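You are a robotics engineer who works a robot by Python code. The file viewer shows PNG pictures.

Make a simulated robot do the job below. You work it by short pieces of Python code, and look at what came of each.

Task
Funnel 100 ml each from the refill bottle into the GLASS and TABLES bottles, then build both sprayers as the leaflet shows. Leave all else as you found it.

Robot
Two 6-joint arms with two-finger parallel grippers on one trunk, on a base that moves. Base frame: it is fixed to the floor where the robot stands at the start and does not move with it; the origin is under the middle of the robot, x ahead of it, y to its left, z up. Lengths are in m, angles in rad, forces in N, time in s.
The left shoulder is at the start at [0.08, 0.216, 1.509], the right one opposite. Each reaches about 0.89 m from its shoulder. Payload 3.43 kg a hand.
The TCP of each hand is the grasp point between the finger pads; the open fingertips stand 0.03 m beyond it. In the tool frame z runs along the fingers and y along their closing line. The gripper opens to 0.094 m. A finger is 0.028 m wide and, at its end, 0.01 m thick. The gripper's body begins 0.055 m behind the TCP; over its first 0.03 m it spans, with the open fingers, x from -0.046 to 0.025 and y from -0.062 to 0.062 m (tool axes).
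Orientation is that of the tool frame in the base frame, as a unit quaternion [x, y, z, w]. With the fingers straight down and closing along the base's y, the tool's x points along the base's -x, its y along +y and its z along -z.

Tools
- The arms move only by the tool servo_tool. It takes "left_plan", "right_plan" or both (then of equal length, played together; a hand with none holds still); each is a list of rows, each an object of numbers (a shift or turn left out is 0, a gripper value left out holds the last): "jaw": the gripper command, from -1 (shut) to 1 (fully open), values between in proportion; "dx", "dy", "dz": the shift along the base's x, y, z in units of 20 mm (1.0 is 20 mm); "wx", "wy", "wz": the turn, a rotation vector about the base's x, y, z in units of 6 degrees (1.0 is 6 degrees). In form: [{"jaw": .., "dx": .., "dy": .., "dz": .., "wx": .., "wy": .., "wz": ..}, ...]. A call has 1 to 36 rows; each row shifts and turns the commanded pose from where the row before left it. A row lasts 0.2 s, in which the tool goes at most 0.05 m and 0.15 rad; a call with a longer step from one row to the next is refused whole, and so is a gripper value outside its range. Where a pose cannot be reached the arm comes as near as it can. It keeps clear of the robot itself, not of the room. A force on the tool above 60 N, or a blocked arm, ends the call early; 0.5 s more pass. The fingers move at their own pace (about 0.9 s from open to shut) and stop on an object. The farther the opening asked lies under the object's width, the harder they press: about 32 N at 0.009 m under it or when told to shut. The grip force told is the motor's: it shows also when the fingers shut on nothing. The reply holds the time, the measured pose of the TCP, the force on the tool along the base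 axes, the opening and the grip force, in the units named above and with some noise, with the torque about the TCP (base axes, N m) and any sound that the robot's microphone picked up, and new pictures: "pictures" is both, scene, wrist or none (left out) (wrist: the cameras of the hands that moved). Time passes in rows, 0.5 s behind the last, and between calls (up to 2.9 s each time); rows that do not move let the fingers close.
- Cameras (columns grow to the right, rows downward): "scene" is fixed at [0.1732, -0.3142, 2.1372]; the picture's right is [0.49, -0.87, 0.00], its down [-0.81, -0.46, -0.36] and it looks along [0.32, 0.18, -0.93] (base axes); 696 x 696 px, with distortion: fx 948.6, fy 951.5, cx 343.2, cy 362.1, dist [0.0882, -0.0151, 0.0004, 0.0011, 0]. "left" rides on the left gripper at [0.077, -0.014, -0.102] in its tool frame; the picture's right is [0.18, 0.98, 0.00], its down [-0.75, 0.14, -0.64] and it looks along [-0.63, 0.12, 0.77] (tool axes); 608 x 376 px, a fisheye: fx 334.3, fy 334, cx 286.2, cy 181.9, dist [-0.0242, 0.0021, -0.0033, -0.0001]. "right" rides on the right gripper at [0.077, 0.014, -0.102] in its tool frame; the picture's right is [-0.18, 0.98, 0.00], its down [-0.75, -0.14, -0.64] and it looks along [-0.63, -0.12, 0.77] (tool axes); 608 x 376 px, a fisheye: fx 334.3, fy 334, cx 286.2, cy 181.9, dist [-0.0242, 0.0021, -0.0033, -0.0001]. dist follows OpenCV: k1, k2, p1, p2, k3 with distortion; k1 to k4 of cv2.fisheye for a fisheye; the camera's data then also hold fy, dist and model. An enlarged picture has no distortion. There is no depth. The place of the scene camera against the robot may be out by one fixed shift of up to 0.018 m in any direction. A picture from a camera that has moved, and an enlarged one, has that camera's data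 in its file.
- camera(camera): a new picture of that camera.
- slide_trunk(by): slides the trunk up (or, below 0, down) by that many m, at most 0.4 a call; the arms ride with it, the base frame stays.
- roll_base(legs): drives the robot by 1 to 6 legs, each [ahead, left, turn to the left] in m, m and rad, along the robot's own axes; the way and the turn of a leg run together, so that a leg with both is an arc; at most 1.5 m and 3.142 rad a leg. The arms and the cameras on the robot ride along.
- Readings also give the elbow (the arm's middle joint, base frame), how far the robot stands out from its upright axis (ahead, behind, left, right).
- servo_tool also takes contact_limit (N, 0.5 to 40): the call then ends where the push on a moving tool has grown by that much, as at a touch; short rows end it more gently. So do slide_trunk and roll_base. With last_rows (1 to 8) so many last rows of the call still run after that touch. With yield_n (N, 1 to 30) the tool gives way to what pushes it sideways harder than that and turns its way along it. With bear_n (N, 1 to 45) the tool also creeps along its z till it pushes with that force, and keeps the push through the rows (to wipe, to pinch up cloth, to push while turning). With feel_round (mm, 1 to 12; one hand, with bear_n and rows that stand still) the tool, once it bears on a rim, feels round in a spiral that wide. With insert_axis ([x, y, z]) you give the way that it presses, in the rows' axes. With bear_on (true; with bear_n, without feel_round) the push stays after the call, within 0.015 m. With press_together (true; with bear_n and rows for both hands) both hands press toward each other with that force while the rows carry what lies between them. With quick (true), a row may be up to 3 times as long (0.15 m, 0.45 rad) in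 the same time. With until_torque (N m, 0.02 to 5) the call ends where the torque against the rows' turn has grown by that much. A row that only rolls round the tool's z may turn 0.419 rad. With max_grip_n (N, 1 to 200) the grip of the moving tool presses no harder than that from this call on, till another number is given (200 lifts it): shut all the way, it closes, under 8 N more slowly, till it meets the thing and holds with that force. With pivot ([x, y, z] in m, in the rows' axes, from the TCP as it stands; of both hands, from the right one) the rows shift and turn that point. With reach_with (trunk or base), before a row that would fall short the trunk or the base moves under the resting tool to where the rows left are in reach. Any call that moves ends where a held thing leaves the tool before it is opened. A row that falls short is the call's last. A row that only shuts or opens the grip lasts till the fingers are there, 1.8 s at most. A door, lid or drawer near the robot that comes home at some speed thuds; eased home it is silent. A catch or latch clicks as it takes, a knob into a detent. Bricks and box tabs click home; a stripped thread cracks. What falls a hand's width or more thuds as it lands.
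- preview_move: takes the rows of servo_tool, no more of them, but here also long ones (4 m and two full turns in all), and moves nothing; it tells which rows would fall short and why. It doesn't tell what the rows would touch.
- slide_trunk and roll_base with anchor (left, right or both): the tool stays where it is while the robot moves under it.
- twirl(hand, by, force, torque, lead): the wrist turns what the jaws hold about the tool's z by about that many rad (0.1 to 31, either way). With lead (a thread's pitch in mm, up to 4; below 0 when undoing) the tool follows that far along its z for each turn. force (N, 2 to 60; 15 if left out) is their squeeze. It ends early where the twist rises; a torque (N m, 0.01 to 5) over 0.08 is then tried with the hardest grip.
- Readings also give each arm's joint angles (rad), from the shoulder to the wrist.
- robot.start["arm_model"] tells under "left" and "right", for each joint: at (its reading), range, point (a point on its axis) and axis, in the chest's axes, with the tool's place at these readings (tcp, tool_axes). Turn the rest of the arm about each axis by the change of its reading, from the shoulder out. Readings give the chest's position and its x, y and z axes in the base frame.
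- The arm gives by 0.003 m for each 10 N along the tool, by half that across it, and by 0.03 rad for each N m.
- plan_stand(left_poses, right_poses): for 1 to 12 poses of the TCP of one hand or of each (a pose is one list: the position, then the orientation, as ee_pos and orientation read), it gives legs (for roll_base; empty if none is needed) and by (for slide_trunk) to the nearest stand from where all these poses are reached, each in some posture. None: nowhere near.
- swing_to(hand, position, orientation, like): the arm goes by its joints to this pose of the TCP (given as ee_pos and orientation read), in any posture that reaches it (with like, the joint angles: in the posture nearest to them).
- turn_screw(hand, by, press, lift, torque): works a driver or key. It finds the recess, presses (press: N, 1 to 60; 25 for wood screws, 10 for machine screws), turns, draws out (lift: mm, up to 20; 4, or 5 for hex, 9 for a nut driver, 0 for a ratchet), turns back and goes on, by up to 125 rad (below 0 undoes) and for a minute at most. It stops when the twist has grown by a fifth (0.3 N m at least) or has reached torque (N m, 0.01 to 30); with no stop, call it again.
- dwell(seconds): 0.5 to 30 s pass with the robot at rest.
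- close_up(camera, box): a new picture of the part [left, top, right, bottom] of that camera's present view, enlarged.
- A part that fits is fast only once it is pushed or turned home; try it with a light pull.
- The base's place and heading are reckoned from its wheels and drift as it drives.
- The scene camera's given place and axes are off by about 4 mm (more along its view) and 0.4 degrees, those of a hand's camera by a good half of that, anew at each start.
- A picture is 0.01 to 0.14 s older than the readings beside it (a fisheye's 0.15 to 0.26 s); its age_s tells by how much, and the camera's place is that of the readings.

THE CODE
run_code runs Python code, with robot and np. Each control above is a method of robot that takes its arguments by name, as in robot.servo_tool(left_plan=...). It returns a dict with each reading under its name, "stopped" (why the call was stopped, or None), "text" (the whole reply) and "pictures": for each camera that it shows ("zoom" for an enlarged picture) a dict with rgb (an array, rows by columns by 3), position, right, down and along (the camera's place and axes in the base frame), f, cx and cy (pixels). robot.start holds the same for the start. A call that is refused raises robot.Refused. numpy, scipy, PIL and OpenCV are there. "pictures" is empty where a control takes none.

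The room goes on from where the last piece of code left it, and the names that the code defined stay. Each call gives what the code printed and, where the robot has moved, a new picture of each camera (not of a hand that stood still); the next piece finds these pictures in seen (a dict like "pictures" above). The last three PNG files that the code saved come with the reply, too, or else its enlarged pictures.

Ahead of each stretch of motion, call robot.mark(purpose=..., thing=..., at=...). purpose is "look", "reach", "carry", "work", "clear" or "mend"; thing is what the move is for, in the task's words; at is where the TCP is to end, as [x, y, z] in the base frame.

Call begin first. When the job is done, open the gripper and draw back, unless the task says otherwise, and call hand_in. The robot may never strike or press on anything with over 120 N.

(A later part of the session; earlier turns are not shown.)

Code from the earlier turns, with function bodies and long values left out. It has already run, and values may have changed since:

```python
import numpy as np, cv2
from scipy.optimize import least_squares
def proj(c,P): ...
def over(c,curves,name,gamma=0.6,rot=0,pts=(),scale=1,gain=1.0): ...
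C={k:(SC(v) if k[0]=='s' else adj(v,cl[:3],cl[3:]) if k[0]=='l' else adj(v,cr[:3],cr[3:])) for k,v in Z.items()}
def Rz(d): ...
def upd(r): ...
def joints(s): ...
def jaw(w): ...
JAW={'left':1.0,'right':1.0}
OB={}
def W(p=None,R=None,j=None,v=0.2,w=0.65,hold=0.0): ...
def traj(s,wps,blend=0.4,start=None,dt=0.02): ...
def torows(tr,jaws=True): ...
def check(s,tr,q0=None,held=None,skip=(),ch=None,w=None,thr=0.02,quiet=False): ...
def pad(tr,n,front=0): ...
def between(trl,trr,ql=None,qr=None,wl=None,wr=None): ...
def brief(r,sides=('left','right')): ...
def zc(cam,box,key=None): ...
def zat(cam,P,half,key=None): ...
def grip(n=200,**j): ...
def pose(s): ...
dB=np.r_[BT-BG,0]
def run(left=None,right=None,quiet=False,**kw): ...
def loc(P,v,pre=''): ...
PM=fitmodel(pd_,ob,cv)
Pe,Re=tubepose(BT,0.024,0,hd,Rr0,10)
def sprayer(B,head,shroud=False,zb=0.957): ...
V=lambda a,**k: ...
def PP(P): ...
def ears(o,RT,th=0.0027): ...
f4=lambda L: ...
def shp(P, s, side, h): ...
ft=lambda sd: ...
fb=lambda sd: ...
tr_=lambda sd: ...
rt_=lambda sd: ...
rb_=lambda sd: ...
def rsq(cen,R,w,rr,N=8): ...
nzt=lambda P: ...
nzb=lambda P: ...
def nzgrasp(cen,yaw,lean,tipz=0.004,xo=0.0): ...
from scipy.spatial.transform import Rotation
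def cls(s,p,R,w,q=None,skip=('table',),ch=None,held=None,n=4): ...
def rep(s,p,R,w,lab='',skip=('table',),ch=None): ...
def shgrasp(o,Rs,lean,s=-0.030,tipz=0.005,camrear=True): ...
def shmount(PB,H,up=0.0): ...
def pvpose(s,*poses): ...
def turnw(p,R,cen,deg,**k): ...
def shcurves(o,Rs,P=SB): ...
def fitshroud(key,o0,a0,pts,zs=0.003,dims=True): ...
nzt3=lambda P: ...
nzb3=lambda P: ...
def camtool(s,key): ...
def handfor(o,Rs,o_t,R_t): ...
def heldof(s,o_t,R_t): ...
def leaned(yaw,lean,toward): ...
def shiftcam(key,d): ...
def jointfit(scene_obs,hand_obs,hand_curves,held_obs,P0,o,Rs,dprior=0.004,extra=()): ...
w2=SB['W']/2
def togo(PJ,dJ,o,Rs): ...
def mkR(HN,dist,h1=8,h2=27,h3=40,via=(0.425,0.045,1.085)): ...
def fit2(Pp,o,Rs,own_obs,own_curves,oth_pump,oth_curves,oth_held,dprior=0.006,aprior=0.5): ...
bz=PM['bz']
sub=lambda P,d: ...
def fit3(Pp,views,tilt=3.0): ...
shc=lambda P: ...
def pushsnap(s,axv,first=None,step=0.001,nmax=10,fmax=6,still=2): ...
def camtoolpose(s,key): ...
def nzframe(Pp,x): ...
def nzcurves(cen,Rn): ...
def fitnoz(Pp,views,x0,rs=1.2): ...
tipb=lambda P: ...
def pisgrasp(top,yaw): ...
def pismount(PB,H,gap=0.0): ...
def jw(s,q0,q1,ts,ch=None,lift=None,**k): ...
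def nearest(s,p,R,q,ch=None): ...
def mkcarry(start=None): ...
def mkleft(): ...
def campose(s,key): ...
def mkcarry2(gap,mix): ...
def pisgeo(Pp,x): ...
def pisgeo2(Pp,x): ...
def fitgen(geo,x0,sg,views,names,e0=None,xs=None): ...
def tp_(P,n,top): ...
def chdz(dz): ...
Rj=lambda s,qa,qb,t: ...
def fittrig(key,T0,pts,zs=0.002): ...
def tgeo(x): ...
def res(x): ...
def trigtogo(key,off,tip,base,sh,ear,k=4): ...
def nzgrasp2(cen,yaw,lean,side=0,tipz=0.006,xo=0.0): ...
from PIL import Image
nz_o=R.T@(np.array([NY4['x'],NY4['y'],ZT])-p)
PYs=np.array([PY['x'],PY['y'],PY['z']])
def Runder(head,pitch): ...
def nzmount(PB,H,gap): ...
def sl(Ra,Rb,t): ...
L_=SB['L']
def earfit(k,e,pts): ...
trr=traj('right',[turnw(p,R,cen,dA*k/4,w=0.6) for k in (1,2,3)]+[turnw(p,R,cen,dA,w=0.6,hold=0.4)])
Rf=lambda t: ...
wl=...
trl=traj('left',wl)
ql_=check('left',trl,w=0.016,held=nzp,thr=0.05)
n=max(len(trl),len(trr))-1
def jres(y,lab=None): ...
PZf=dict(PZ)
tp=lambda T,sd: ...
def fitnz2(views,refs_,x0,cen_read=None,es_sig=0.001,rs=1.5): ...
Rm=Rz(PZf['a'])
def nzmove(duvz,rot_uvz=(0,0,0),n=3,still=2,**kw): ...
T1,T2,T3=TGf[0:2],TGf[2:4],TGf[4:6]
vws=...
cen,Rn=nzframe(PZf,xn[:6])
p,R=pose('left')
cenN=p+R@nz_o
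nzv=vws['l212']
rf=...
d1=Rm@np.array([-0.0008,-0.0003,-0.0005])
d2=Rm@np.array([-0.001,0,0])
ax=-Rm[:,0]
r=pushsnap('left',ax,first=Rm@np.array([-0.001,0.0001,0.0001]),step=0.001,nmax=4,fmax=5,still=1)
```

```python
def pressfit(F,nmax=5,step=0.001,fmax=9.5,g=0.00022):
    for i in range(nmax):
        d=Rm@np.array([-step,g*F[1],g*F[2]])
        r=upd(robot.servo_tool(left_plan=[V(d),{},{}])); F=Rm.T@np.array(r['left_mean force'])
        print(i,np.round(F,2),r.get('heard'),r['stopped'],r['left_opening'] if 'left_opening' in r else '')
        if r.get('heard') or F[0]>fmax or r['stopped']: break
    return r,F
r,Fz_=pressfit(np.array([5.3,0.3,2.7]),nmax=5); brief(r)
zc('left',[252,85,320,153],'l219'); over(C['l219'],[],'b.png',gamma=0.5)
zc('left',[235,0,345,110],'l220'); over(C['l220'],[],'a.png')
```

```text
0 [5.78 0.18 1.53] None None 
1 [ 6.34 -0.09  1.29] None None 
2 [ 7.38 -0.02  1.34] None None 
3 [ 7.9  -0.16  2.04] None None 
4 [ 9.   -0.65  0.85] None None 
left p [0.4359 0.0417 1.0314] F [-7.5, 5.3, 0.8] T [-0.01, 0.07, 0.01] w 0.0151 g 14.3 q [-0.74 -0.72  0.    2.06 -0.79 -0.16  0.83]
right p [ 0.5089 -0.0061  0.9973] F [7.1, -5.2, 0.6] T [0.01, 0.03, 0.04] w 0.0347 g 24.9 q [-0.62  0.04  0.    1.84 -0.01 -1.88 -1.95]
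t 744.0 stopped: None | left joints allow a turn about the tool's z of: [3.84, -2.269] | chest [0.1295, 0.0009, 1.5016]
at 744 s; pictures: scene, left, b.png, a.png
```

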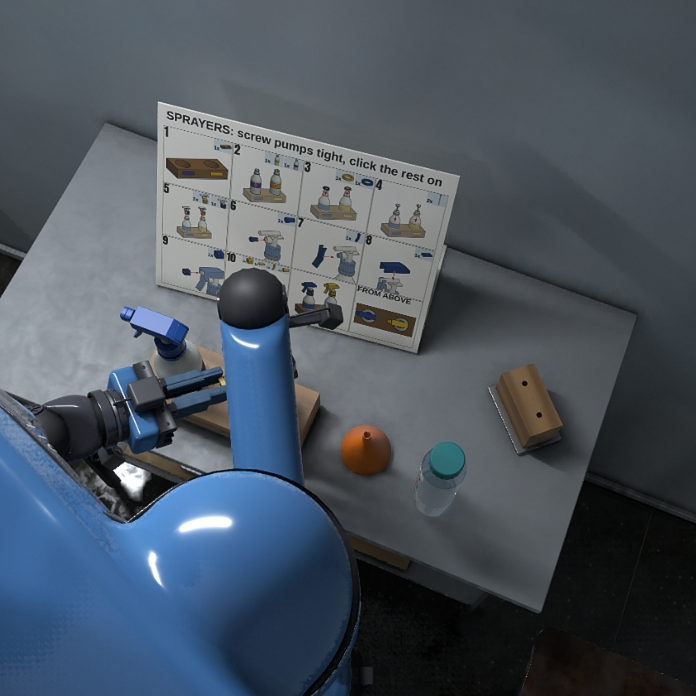

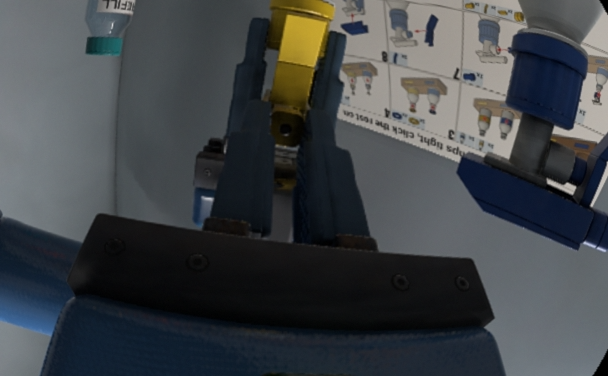

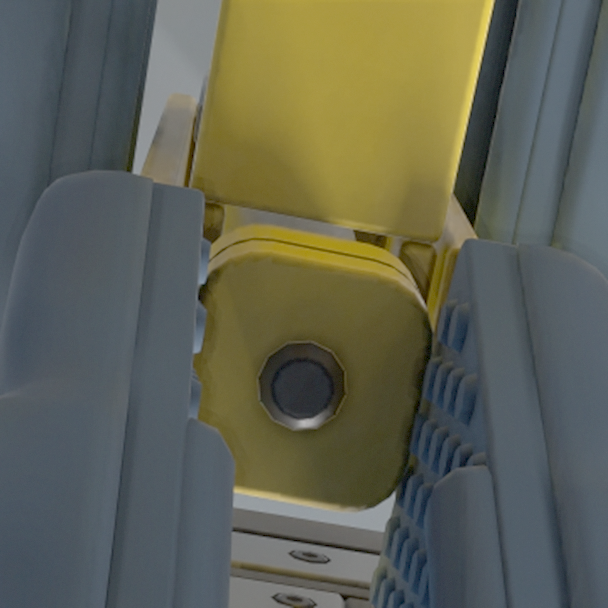

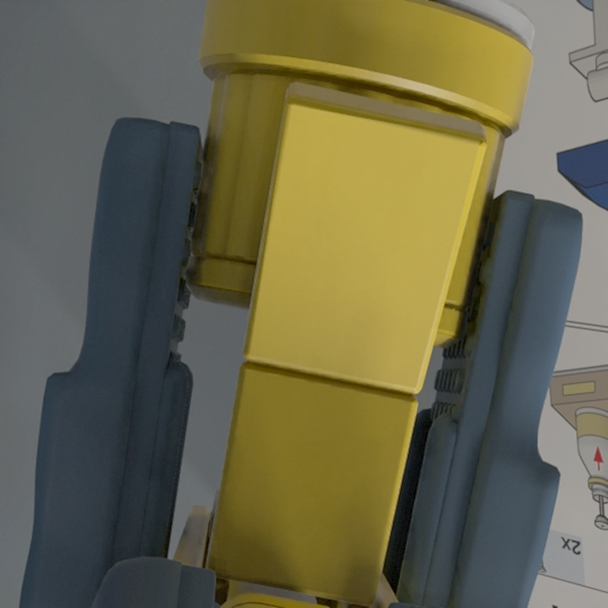

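```python
def pumprel(obs,cen_t=None):
    "6-dof pose of the pump in the left camera; returns the nozzle's rear centre in pump axes"
    k0=obs[0][0]; c=C[k0]
    def fr(y): return loc(PZf,[PM['b1'],0,bz])+Rm@y[:3], Rm@Rotation.from_rotvec(np.radians(y[3:6])).as_matrix()
    def res(y):
        o_,R_=fr(y); out=[]
        for k,v,uv,sg in obs: out+=list((proj(C[k],o_+R_@(np.array(v)-[PM['b1'],0,bz])+np.array(C[k]['position'])-np.array(c['position']))[0]-uv)/sg)
        return np.r_[out,y[3:6]/np.array([1.5,3,1.5]),y[:3]/0.01]
    s=least_squares(res,np.zeros(6),x_scale=[.001]*3+[1]*3); o_,R_=fr(s.x)
    cam=R_.T@(np.array(c['position'])-o_); return s.x,o_,R_,cam,np.round(s.fun,1)
def edgepts(k):
    return None
sets={'211':[(297,110),(487,149),(254,357),(423,393),(378,594),(216,563)],'213':[(291,105),(485,144),(250,357),(422,393),(377,596),(213,565)],
      '215':[(285,106),(481,144),(243,360),(418,396),(373,601),(208,570)],'218':[(286,103),(484,141),(243,360),(420,396),(374,602),(208,571)],'220':[(286,99),(487,138),(243,360),(421,396),(375,604),(208,573)]}
vs=[tp(T1,1),tp(T1,-1),tp(T2,1),tp(T2,-1),tp(T3,-1),tp(T3,1)]
for k,uvs in sets.items():
    y,o_,R_,cam,f=pumprel([('l'+k,v,uv,2.0) for v,uv in zip(vs,uvs)])
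    c=C['l'+k]; A=np.c_[c['right'],c['down'],c['along']]
    if k=='211':
        nz_cam=np.linalg.solve(A,o_+R_@np.array([0.0108,0.0008,0.0005])-c['position'])
    print(k,'rot',np.round(y[3:],1),'nozzle',np.round(R_.T@(c['position']+A@nz_cam-o_)*1000,1),np.abs(f).max())
zat('scene',loc(PZf,[0.052,0,bz]),22,'s221'); over(C['s221'],[],'a.png')
```

```text
211 rot [-0.3 -2.3  0.3] nozzle [10.8  0.8  0.5] 1.1
213 rot [-0.2 -2.   0.6] nozzle [8.4 0.4 0.5] 1.2
215 rot [-0.1 -1.9  0.3] nozzle [6.5 0.  0.2] 1.2
218 rot [-0.1 -1.8  0.1] nozzle [5.1 0.1 0.3] 1.4
220 rot [-0.  -2.1  0.1] nozzle [3.3 0.1 0.4] 1.4
at 744 s; pictures: a.png
```

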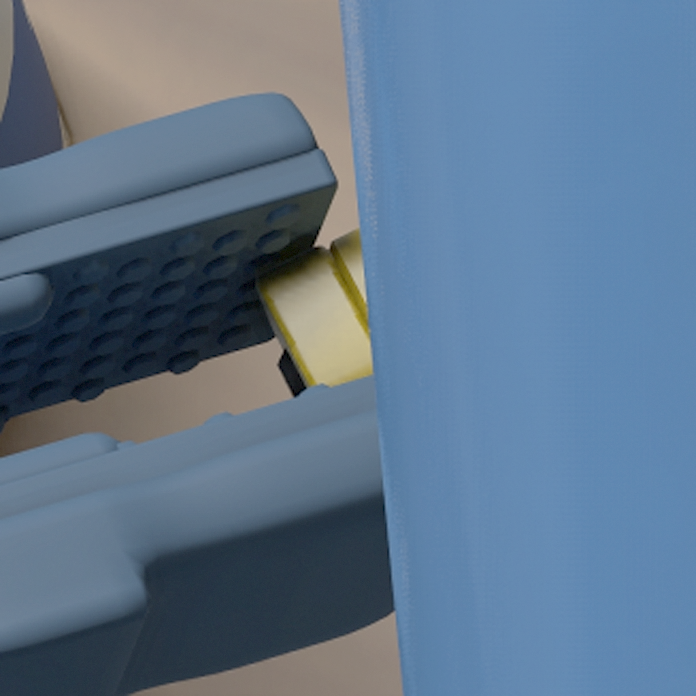

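```python
r,Fz_=pressfit(Fz_,nmax=5,fmax=12.5); brief(r)
zc('left',[252,85,320,153],'l222'); over(C['l222'],[],'b.png',gamma=0.5)
zc('left',[235,0,345,110],'l223'); over(C['l223'],[],'a.png')
```

```text
0 [10.42  0.17  1.97] None None 
1 [10.63  0.09  0.92] None None 
2 [ 7.56 -0.53 -0.08] snap None 
left p [0.4395 0.0408 1.0329] F [-6.7, 5.2, 0.1] T [0.04, 0.1, 0.02] w 0.0151 g 14.3 q [-0.73 -0.71  0.    2.06 -0.74 -0.17  0.77]
right p [ 0.5091 -0.0063  0.9974] F [7.7, -5.2, 1.4] T [-0.03, -0.05, 0.0] w 0.0347 g 24.8 q [-0.62  0.04  0.    1.84 -0.01 -1.88 -1.95]
t 746.1 stopped: None | left joints allow a turn about the tool's z of: [3.84, -2.443] / heard: snap | chest [0.1298, 0.0008, 1.5016]
at 746 s; pictures: scene, left, b.png, a.png
```

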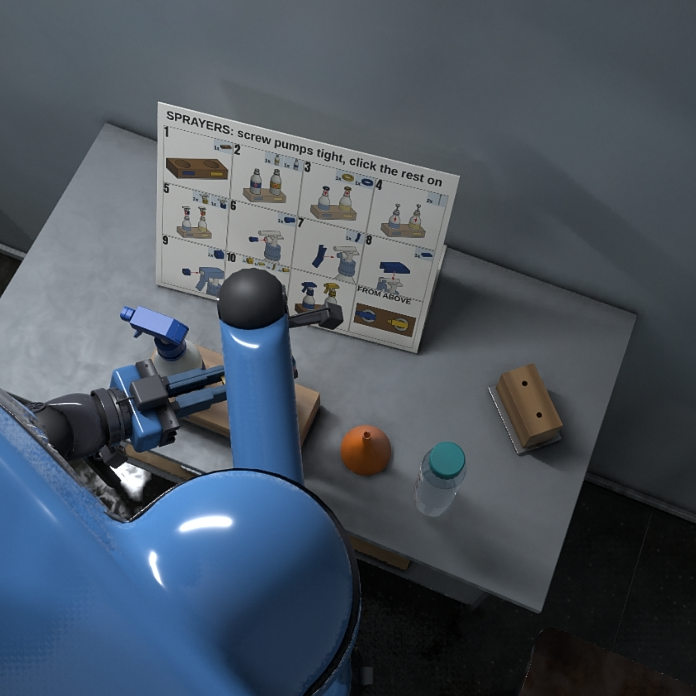

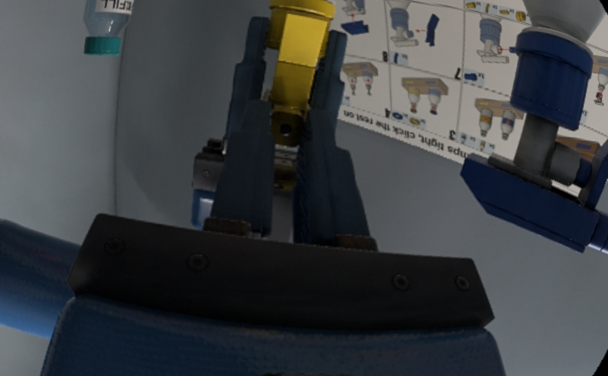

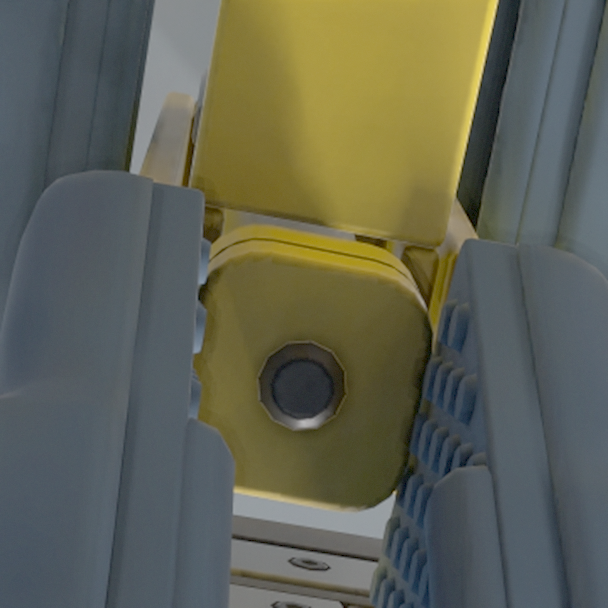

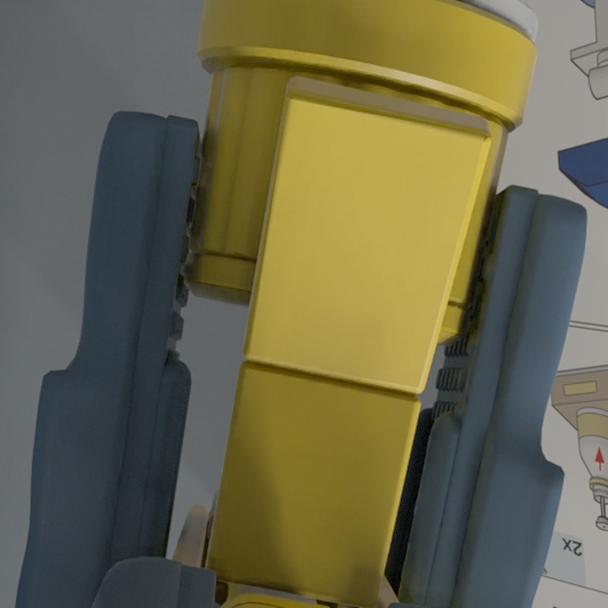

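```python
r=upd(robot.servo_tool(left_plan=[V(Rm@np.array([0.002,0,-0.0003]))]*2+[{},{}],max_grip_n=7)); F=Rm.T@np.array(r['left_mean force']); print(np.round(F,2),r.get('heard'))
for i in range(4):
    if F[0]<-0.9 or r.get('heard'): break
    st=float(np.clip((F[0]+1.3)*0.00045,0.0006,0.002))
    r=upd(robot.servo_tool(left_plan=[V(Rm@np.array([st,0.00022*F[1],0.00022*F[2]])),{},{}])); F=Rm.T@np.array(r['left_mean force']); print(round(st*1000,1),np.round(F,2),r.get('heard'))
brief(r)
zc('left',[235,0,345,110],'l224'); over(C['l224'],[],'a.png')
```

```text
[ 1.76 -0.62 -2.63] None
1.4 [ 0.27 -0.21 -1.77] None
0.7 [-0.5   0.38 -0.87] None
0.6 [-2.51 -0.31 -0.06] None
left p [0.4359 0.0401 1.0324] F [1.0, -1.8, 0.5] T [0.01, -0.02, 0.02] w 0.0157 g 6.9 q [-0.74 -0.71  0.    2.06 -0.8  -0.16  0.83]
right p [ 0.5054 -0.0055  0.9967] F [-2.6, 1.6, 0.9] T [-0.18, -0.11, 0.01] w 0.0347 g 24.7 q [-0.62  0.04  0.    1.84 -0.01 -1.88 -1.94]
t 749.2 stopped: None | left joints allow a turn about the tool's z of: [3.84, -2.269] | chest [0.1299, 0.0001, 1.5019]
at 749 s; pictures: scene, a.png
```

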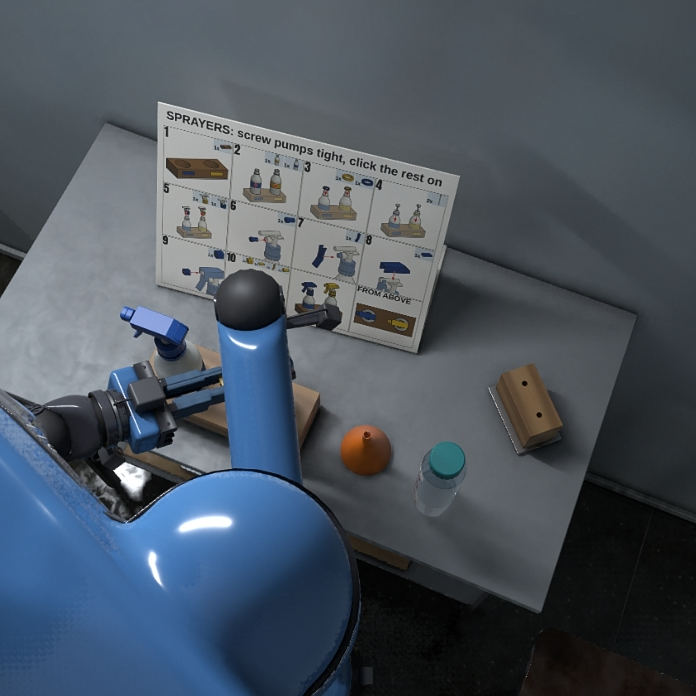

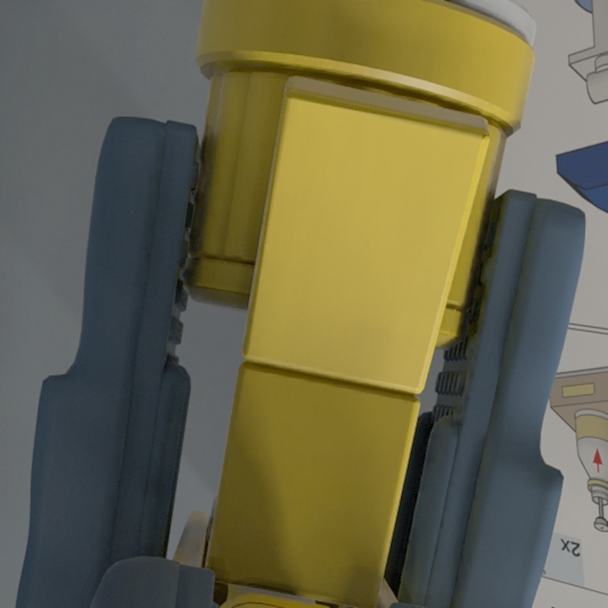

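```python
pl,Rl=pose('left'); ql=joints('left'); JAW['left']=jaw(0.036)
Pe=np.array([0.40,0.20,1.13]); Re=Runder(-30,50); qe=nearest('left',Pe,Re,np.array([0,-0.6,0,2.5,0.2,-1.3,-0.4])); print(qe)
Rf=lambda t:sl(sl(Rl,Re,t),Rj('left',ql,qe,t),0.3)
wl=[W(pl+Rm@np.array([0.028,0,0.003]),Rf(0.05),v=0.07,w=0.3),W(np.array([0.402,0.10,1.058]),Rf(0.45),v=0.1,w=0.35),W(np.array([0.40,0.15,1.095]),Rf(0.75),v=0.15,w=0.45),W(Pe,Re,v=0.15,w=0.45)]
trl=traj('left',wl); ql_=check('left',trl,w=0.036,thr=0.05)
for t,qq in list(zip(trl,ql_)): print(np.round(t[0],3),np.round(qq,2))
p,R=pose('right'); cen=p+R@np.array([-0.0045,0,0.034]); dB=96.8-PZf['a']; print(dB,cen,np.degrees(np.arctan2(-R[1,0],-R[0,0])))
trr0=traj('right',[turnw(p,R,cen,dB*k/4,w=0.55) for k in (1,2,3)]+[turnw(p,R,cen,dB,w=0.55,hold=0.4)])
trr=[trr0[0]]*4+trr0
q=check('right',trr,w=0.035,skip=('yspray','tables'),thr=0.05)
between(trl,trr,wl=0.036,wr=0.035)
n=max(len(trl),len(trr))-1
print(n,robot.preview_move(left_plan=torows(pad(trl,n)),right_plan=torows(pad(trr,n)))['text'][:600])
```

```text
Traceback (most recent call last):
  File "code387", line 2, in <module>
    Pe=np.array([0.40,0.20,1.13]); Re=Runder(-30,50); qe=nearest('left',Pe,Re,np.array([0,-0.6,0,2.5,0.2,-1.3,-0.4])); print(qe)
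                                                         ~~~~~~~^^^^^^^^^^^^^^^^^^^^^^^^^^^^^^^^^^^^^^^^^^^^^^^^^^^^^
  File "code278", line 10, in nearest
    sols=ikall(s,p,R,chest() if ch is None else ch); return min(sols,key=lambda a:np.abs(a-q).sum())
                                                            ~~~^^^^^^^^^^^^^^^^^^^^^^^^^^^^^^^^^^^^^
ValueError: min() iterable argument is empty
at 749 s; pictures: none, as the robot has not moved
```

```python
for P_,h_,pt in (((0.40,0.20,1.08),-30,45),((0.41,0.22,1.10),-25,30),((0.40,0.24,1.06),-20,40),((0.39,0.16,1.06),-32,35),((0.44,0.28,1.10),-15,35),((0.42,0.26,1.08),-20,45)):
    rep('left',np.array(P_),Runder(h_,pt),0.036,lab=str((P_,h_,pt)))
```

```text
((0.4, 0.2, 1.08), -30, 45) left [0.4  0.2  1.08] [([0.69, -0.79, 0.0, 2.49, 0.73, -1.41, -1.22], 0.08), ([0.69, -0.79, 0.0, 2.49, -2.41, 1.41, 1.92], 0.08)] [('fing/bspray', 56), ('fing/glass', 108), ('fing/yspray', 141), ('body/bspray', 141)]
((0.41, 0.22, 1.1), -25, 30) left [0.41 0.22 1.1 ] [([1.07, -0.78, 0.0, 2.42, 1.04, -1.55, -1.49], 0.15), ([1.07, -0.78, 0.0, 2.42, -2.1, 1.55, 1.66], 0.15)] [('fing/bspray', 69), ('fing/glass', 120), ('body/bspray', 152), ('fing/yspray', 165)]
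((0.4, 0.24, 1.06), -20, 40) left [0.4  0.24 1.06] [([1.03, -0.78, 0.0, 2.38, 0.86, -1.45, -1.42], 0.18), ([1.03, -0.78, 0.0, 2.38, -2.28, 1.45, 1.72], 0.18)] [('fing/bspray', 58), ('fing/glass', 108), ('body/bspray', 141), ('fing/yspray', 174)]
((0.39, 0.16, 1.06), -32, 35) left [0.39 0.16 1.06] [([0.67, -0.89, 0.0, 2.36, 0.96, -1.23, -1.45], 0.2), ([0.67, -0.89, 0.0, 2.36, -2.18, 1.23, 1.69], 0.2)] [('fing/bspray', 45), ('fing/glass', 83), ('fing/yspray', 106), ('body/bspray', 120)]
((0.44, 0.28, 1.1), -15, 35) left [0.44 0.28 1.1 ] [([0.98, -0.65, 0.0, 2.42, 0.9, -1.43, -1.22], 0.15), ([0.98, -0.65, 0.0, 2.42, -2.24, 1.42, 1.92], 0.15)] [('fing/bspray', 77), ('fing/glass', 141), ('body/bspray', 145), ('cam/bspray', 186)]
((0.42, 0.26, 1.08), -20, 45) left [0.42 0.26 1.08] [([0.88, -0.67, 0.0, 2.45, 0.73, -1.48, -1.18], 0.11), ([0.88, -0.67, 0.0, 2.45, -2.41, 1.48, 1.96], 0.11)] [('fing/bspray', 63), ('fing/glass', 122), ('body/bspray', 144), ('fing/yspray', 194)]
at 749 s; pictures: none, as the robot has not moved
```

```python
for P_,h_,pt in (((0.39,0.08,1.10),-28,20),((0.385,0.09,1.12),-27,22),((0.38,0.10,1.13),-25,20),((0.39,0.12,1.13),-22,22),((0.39,0.075,1.12),-30,24)):
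    rep('left',np.array(P_),Runder(h_,pt),0.036,lab=str((P_,h_,pt)))
    print(robot.preview_move(left_plan=[dict(V(np.array(P_)-pl),**dict(zip(('wx','wy','wz'),map(float,Rotation.from_matrix(Runder(h_,pt)@Rl.T).as_rotvec()/np.radians(6)))))])['text'][:300])
```

```text
((0.39, 0.08, 1.1), -28, 20) left [0.39 0.08 1.1 ] [([-1.28, -0.9, 0.0, 2.34, 1.93, 0.8, -1.73], 0.22), ([-1.29, -0.9, 0.0, 2.34, -1.21, -0.8, 1.41], 0.22)] [('fing/bspray', 73), ('fing/yspray', 79), ('fing/glass', 118), ('body/bspray', 128)]
every row is in reach
((0.385, 0.09, 1.12), -27, 22) left [0.385 0.09  1.12 ] [([-1.34, -0.94, 0.0, 2.43, 2.0, 0.89, -1.78], 0.13), ([-1.35, -0.94, 0.0, 2.43, -1.14, -0.9, 1.36], 0.13)] [('fing/bspray', 90), ('fing/yspray', 99), ('fing/glass', 134), ('body/bspray', 145)]
every row is in reach
((0.38, 0.1, 1.13), -25, 20) left [0.38 0.1  1.13] [([-1.6, -0.97, 0.0, 2.45, 1.91, 1.15, -1.62], 0.12), ([-1.6, -0.97, 0.0, 2.45, -1.23, -1.16, 1.52], 0.12)] [('fing/bspray', 100), ('fing/yspray', 113), ('fing/glass', 144), ('body/bspray', 155)]
every row is in reach
((0.39, 0.12, 1.13), -22, 22) left [0.39 0.12 1.13] [([-1.28, -1.0, 0.0, 2.47, 1.98, 0.91, -1.74], 0.09), ([-1.29, -1.0, 0.0, 2.47, -1.16, -0.92, 1.4], 0.09)] [('fing/bspray', 93), ('fing/yspray', 114), ('fing/glass', 139), ('body/bspray', 152)]
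every row is in reach
((0.39, 0.075, 1.12), -30, 24) left [0.39  0.075 1.12 ] [([-1.15, -0.91, 0.0, 2.45, -0.95, -0.72, 1.1], 0.12), ([-1.15, -0.91, 0.0, 2.45, 2.19, 0.72, -2.04], 0.12)] [('fing/bspray', 88), ('fing/yspray', 93), ('fing/glass', 136), ('body/bspray', 141)]
every row is in reach
at 749 s; pictures: scene
```

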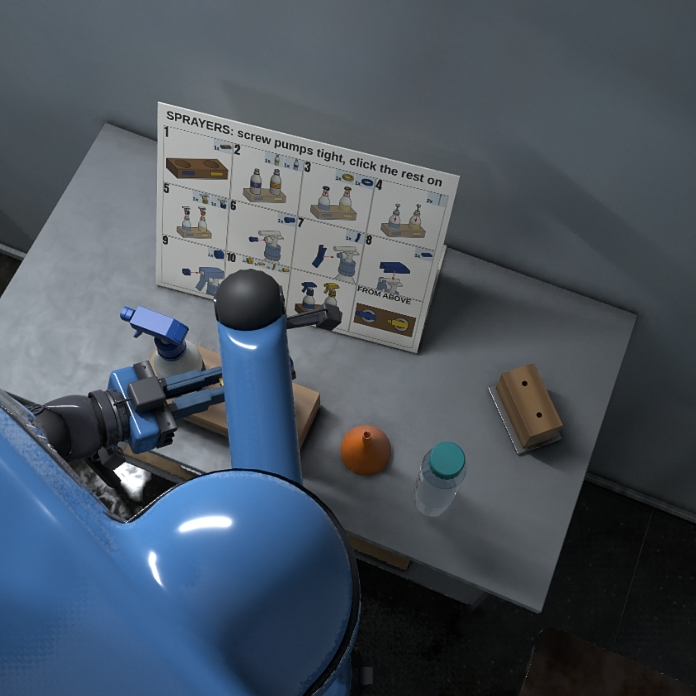

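```python
Pe=np.array([0.388,0.095,1.105]); Re=Runder(-31,30)
wl=[W(pl+Rm@np.array([0.026,0,0.004]),sl(Rl,Re,0.1),v=0.07,w=0.3),W(Pe,Re,v=0.1,w=0.35,hold=0.2)]
trl=traj('left',wl); ql_=check('left',trl,w=0.036,thr=0.05)
for t,qq in list(zip(trl,ql_)): print(np.round(t[0],3),np.round(qq,2))
p,R=pose('right'); cen=p+R@np.array([-0.0045,0,0.034]); dB=96.8-PZf['a']; print(dB,cen,np.degrees(np.arctan2(-R[1,0],-R[0,0])))
trr0=traj('right',[turnw(p,R,cen,dB*k/4,w=0.55) for k in (1,2,3)]+[turnw(p,R,cen,dB,w=0.55,hold=0.4)])
trr=[trr0[0]]*4+trr0
q=check('right',trr,w=0.035,skip=('yspray','tables'),thr=0.05)
between(trl,trr,wl=0.036,wr=0.035)
n=max(len(trl),len(trr))-1
print(n,robot.preview_move(left_plan=torows(pad(trl,n)),right_plan=torows(pad(trr,n)))['text'][:600]); print(trl[0][2],trr[0][2],JAW)
```

```text
left rows 9 ikerr 0.0000@2 margin 0.10 max dq 0.15 q_end [-0.8  -0.95  0.    2.47 -0.45 -0.53  0.52]
   near: [('fing', 'yspray', np.float64(9.5), 0), ('fing', 'bspray', np.float64(42.3), 0)]
[0.434 0.043 1.031] [-0.73 -0.71  0.    2.06 -0.75 -0.15  0.78]
[0.431 0.046 1.032] [-0.73 -0.72  0.    2.07 -0.79 -0.16  0.83]
[0.422 0.051 1.033] [-0.76 -0.75  0.    2.09 -0.91 -0.18  0.95]
[0.412 0.059 1.04 ] [-0.79 -0.79  0.    2.13 -0.91 -0.22  0.97]
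[0.406 0.068 1.054] [-0.8  -0.83  0.    2.21 -0.75 -0.29  0.82]
[0.4   0.077 1.071] [-0.8  -0.87  0.    2.3  -0.61 -0.36  0.68]
[0.394 0.086 1.087] [-0.8  -0.91  0.    2.38 -0.52 -0.44  0.59]
[0.39  0.093 1.1  ] [-0.8  -0.94  0.    2.45 -0.47 -0.51  0.54]
[0.388 0.095 1.105] [-0.8  -0.95  0.    2.47 -0.45 -0.53  0.52]
[0.388 0.095 1.105] [-0.8  -0.95  0.    2.47 -0.45 -0.53  0.52]
-50.10855811820174 [ 0.4982 -0.0026  0.9632] 146.8665989659238
right rows 16 ikerr 0.0000@12 margin 0.12 max dq 0.11 q_end [-0.62  0.03  0.    1.85 -0.01 -1.89 -1.07]
   near: []
   between arms (np.float64(0.0182), 0, 'fing', 'body')
16 every row is in reach
-0.23404255319148937 -1.0 {'left': -0.23404255319148937, 'right': -1.0}
at 749 s; pictures: scene
```

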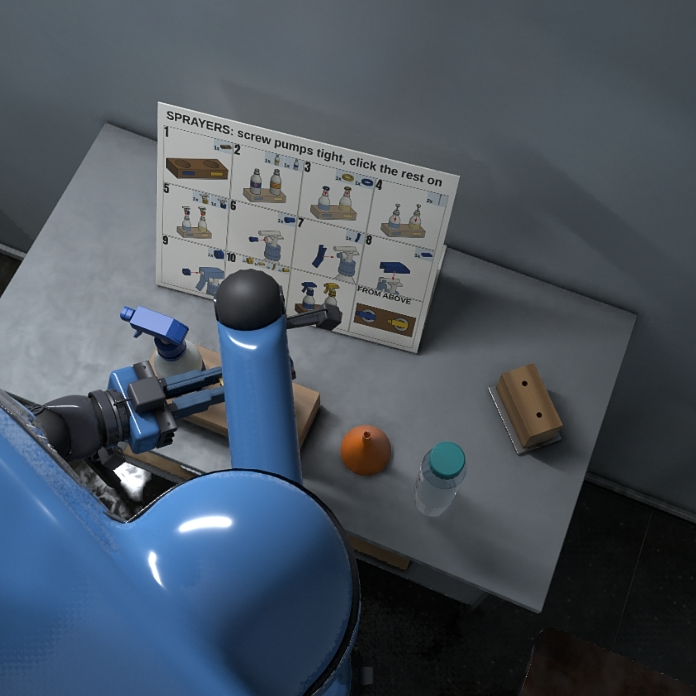

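```python
robot.mark(purpose='clear',thing='yellow nozzle',at=list(map(float,Pe)))
r=grip(n=8,left=jaw(0.036)); print(r.get('heard'))
if not r.get('heard'):
    robot.mark(purpose='work',thing='TABLES sprayer (turn it as the leaflet shows)',at=list(map(float,trr[-1][0])))
    trl=traj('left',wl)
    r=run(left=trl,right=trr,max_grip_n=14); print(r.get('heard'),r['stopped'])
    PE=dict(x=PYs[0],y=PYs[1],z=PYs[2],a=96.8); o,Rs=shmount(PYs,96.8,0.002); cn,Rn=nzframe(PE,np.array([0.001,0,0,0,0,0]))
    zat('left',loc(PE,[0.025,0,0.045]),70,'l225'); over(C['l225'],shcurves(o,Rs)+nzcurves(cn,Rn),'a.png'); over(C['l225'],[],'b.png',rot=2)
    zat('scene',loc(PE,[0.03,0,0.05]),60,'s225'); over(C['s225'],shcurves(o,Rs)+nzcurves(cn,Rn),'c.png')
```

```text
left p [0.4346 0.0428 1.0321] F [0.1, -0.9, -0.1] T [0.02, 0.01, -0.03] w 0.0356 g 0.0 q [-0.73 -0.72  0.    2.06 -0.8  -0.16  0.83]
t 750.2 stopped: None | left joints allow a turn about the tool's z of: [3.84, -2.269] | chest [0.1299, 0.0001, 1.5019]
None
left p [0.391  0.0938 1.1085] F [0.7, 0.2, 0.0] T [0.04, 0.0, 0.03] w 0.0356 g 0.0 q [-0.76 -0.95  0.    2.48 -0.38 -0.52  0.44]
right p [ 0.5039 -0.0072  0.9963] F [-1.4, 0.0, 0.5] T [-0.04, 0.06, -0.01] w 0.035 g 13.5 q [-0.62  0.03  0.    1.84 -0.   -1.88 -1.07]
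t 753.5 stopped: None | left joints allow a turn about the tool's z of: [3.491, -2.443] / right joints allow a turn about the tool's z of: [4.014, -1.92] | chest [0.1299, 0.0002, 1.5019]
   left err mm [ 0.1 -1.6  1.5] deg [-0.19  0.11 -0.38]
   right err mm [-0.3 -0.3 -0.6] deg [ 0.04 -0.07  0.02]
None None
at 754 s; pictures: scene, right, left, a.png, b.png, c.png
```

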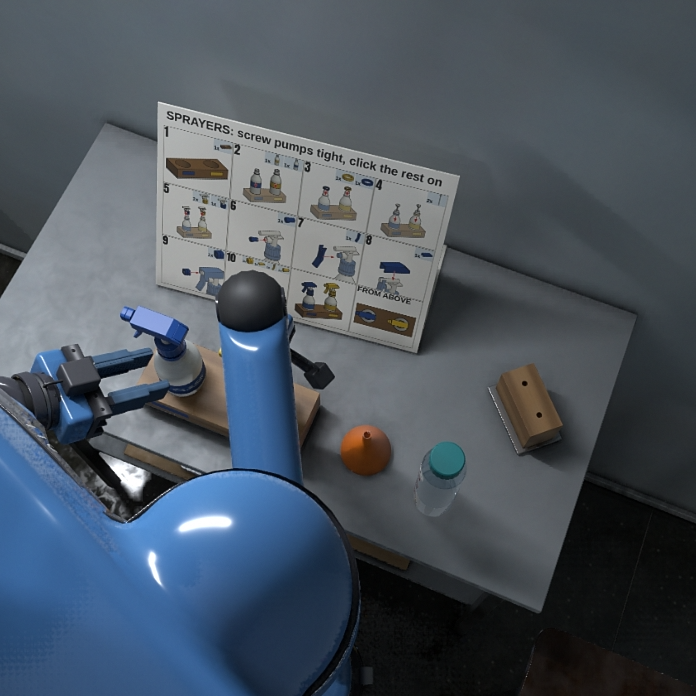

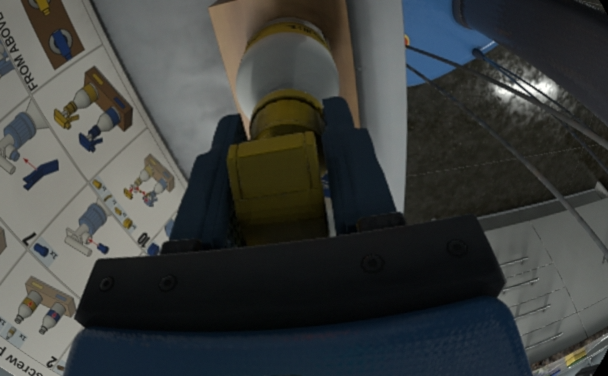

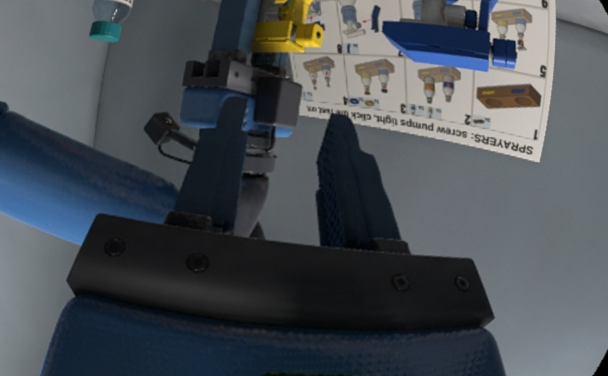

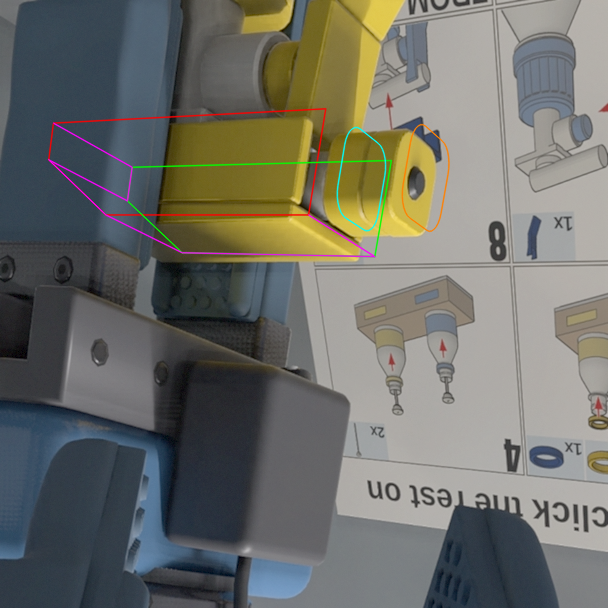

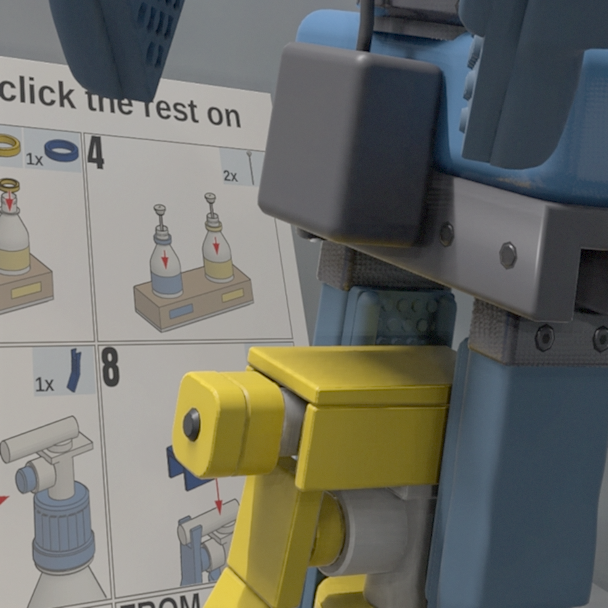

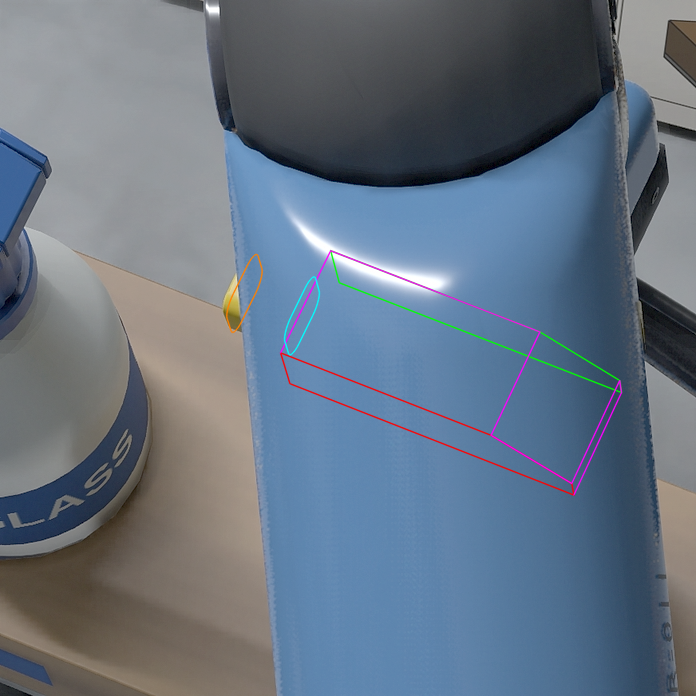

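```python
zc('left',[440,0,540,90],'l226'); over(C['l226'],[],'a.png',rot=2)
p,R=pose('right'); JAW['right']=jaw(0.06); OB['yspray']=sprayer(PYs,96.8,True); u=Rz(96.8)[:,0]
Pe2=np.array([0.535,-0.135,1.11]); Re2=leaned(80,28,190)
rep('right',Pe2,Re2,0.06)
wr=[W(p-u*0.02+[0,0,0.02],R,v=0.08),W(p-u*0.07+[0,0,0.055],sl(R,Re2,0.45),v=0.14),W(Pe2,Re2,v=0.18,hold=0.2)]
trr=traj('right',wr); q=check('right',trr,w=0.06,thr=0.06)
for t,qq in list(zip(trr,q)): print(np.round(t[0],3),np.round(qq,2))
print(robot.preview_move(right_plan=torows(trr))['text'][:300])
```

```text
right [ 0.535 -0.135  1.11 ] [([-0.26, -0.21, 0.0, 2.39, -0.04, -1.69, -1.15], 0.18)] [('fing/yspray', 90), ('fing/refill', 118), ('fing/tables', 134), ('body/yspray', 136)]
right rows 10 ikerr 0.0000@7 margin 0.08 max dq 0.10 q_end [-0.26 -0.21  0.    2.39 -0.04 -1.69 -1.15]
   near: [('fing', 'yspray', np.float64(6.5), 0), ('fing', 'tables', np.float64(13.3), 0), ('body', 'yspray', np.float64(23.3), 0)]
[ 0.499 -0.007  0.997] [-0.62  0.03  0.    1.85 -0.01 -1.89 -1.07]
[ 0.499 -0.01   0.999] [-0.61  0.02  0.    1.86 -0.01 -1.89 -1.08]
[ 0.5   -0.017  1.007] [-0.6   0.02  0.    1.89 -0.01 -1.92 -1.1 ]
[ 0.501 -0.031  1.019] [-0.56 -0.01  0.    1.96 -0.01 -1.93 -1.11]
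[ 0.504 -0.05   1.033] [-0.52 -0.06  0.    2.05 -0.03 -1.91 -1.12]
[ 0.507 -0.071  1.049] [-0.47 -0.11  0.    2.16 -0.05 -1.86 -1.12]
[ 0.515 -0.093  1.068] [-0.41 -0.16  0.    2.25 -0.05 -1.8  -1.13]
[ 0.525 -0.115  1.09 ] [-0.34 -0.19  0.    2.33 -0.05 -1.75 -1.14]
[ 0.533 -0.13   1.105] [-0.28 -0.21  0.    2.37 -0.05 -1.7  -1.15]
[ 0.535 -0.135  1.11 ] [-0.26 -0.21  0.    2.39 -0.04 -1.69 -1.15]
[ 0.535 -0.135  1.11 ] [-0.26 -0.21  0.    2.39 -0.04 -1.69 -1.15]
every row is in reach
at 754 s; pictures: scene, a.png
```

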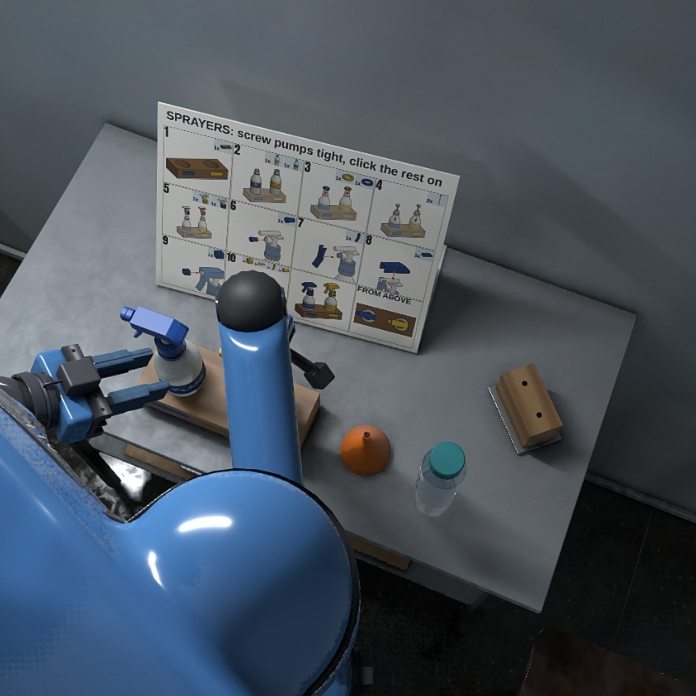

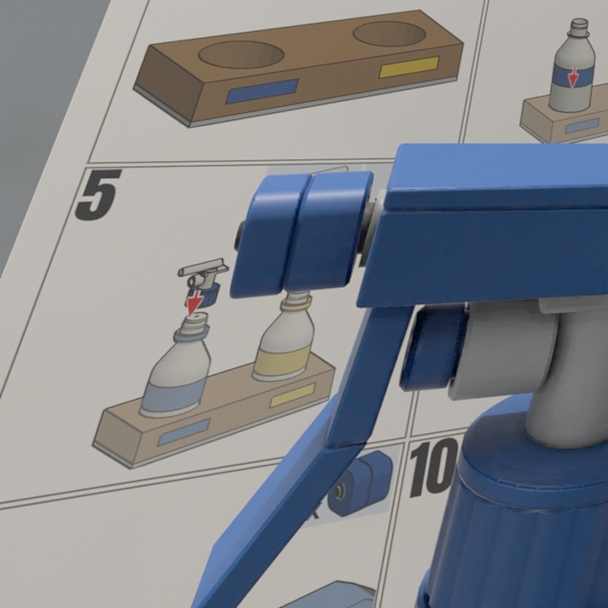

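```python
robot.mark(purpose='clear',thing='TABLES sprayer',at=list(map(float,Pe2)))
r=grip(n=14,right=jaw(0.06)); print(r.get('heard'))
trr=traj('right',wr)
r=run(right=trr); print(r.get('heard'),r['stopped'])
zc('scene',[105,285,335,475],'s227'); over(C['s227'],[],'a.png',gamma=0.7)
zc('left',[200,0,400,110],'l227'); over(C['l227'],[],'b.png',rot=2)
```

```text
right p [ 0.504  -0.0071  0.996 ] F [-0.3, 0.4, 0.7] T [0.01, 0.01, 0.0] w 0.0598 g 0.0 q [-0.62  0.03  0.    1.84 -0.   -1.88 -1.07]
t 754.3 stopped: None | right joints allow a turn about the tool's z of: [4.014, -1.92] | chest [0.1301, 0.0002, 1.5019]
None
right p [ 0.5408 -0.135   1.1104] F [-0.4, 0.0, 0.0] T [0.02, 0.01, 0.01] w 0.0598 g 0.1 q [-0.26 -0.2   0.    2.38 -0.04 -1.7  -1.15]
t 756.6 stopped: None | right joints allow a turn about the tool's z of: [4.014, -1.745] | chest [0.1301, 0.0003, 1.5019]
   right err mm [1.  0.8 2.3] deg [ 0.28  0.1  -0.12]
None None
at 757 s; pictures: scene, right, a.png, b.png
```

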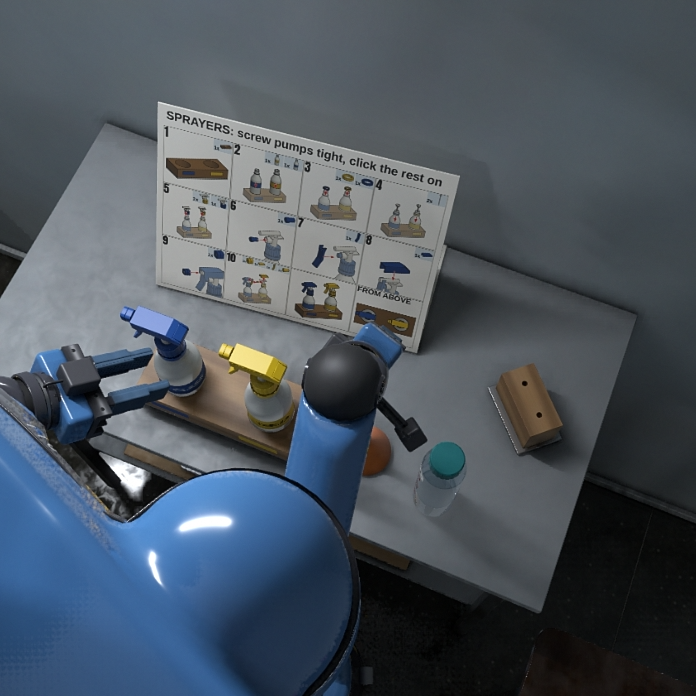

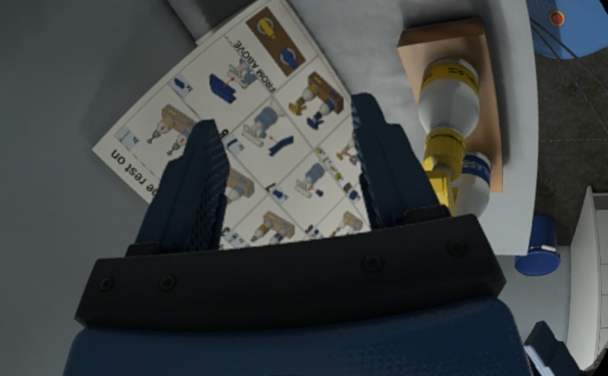

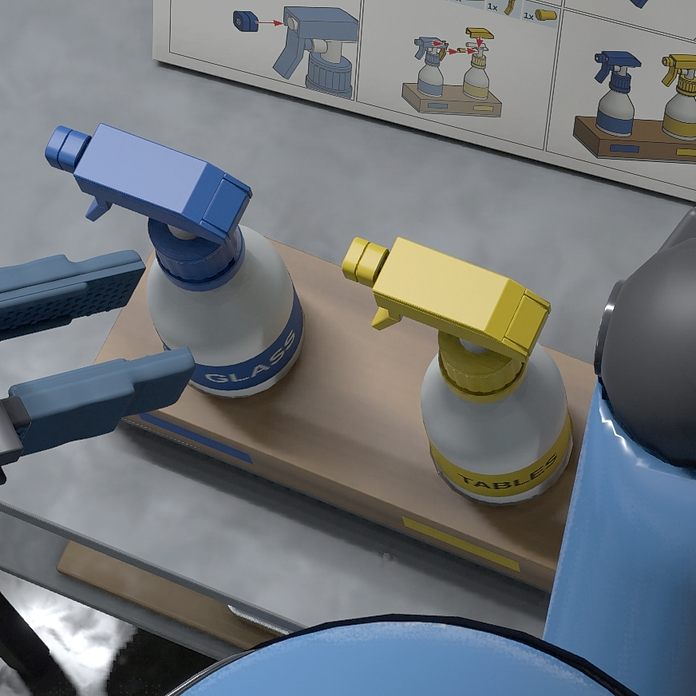

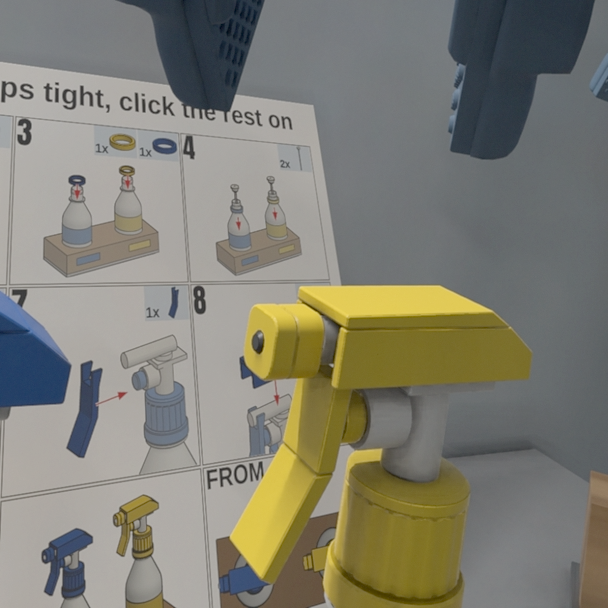

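```python
s0=robot.start['pictures']['scene']['rgb']; s1=robot.camera(camera='scene')['pictures']['scene']['rgb']
Image.fromarray(np.hstack([s0,s1])).save('a.png')
cr=lambda im:np.array(Image.fromarray(im[400:520,150:330]).resize((720,480),Image.BICUBIC))
Image.fromarray(np.hstack([cr(s0),cr(s1)])).save('b.png')
zc('scene',[205,445,265,490],'s228'); over(C['s228'],[],'c.png')
```

```text
at 757 s; pictures: a.png, b.png, c.png
```

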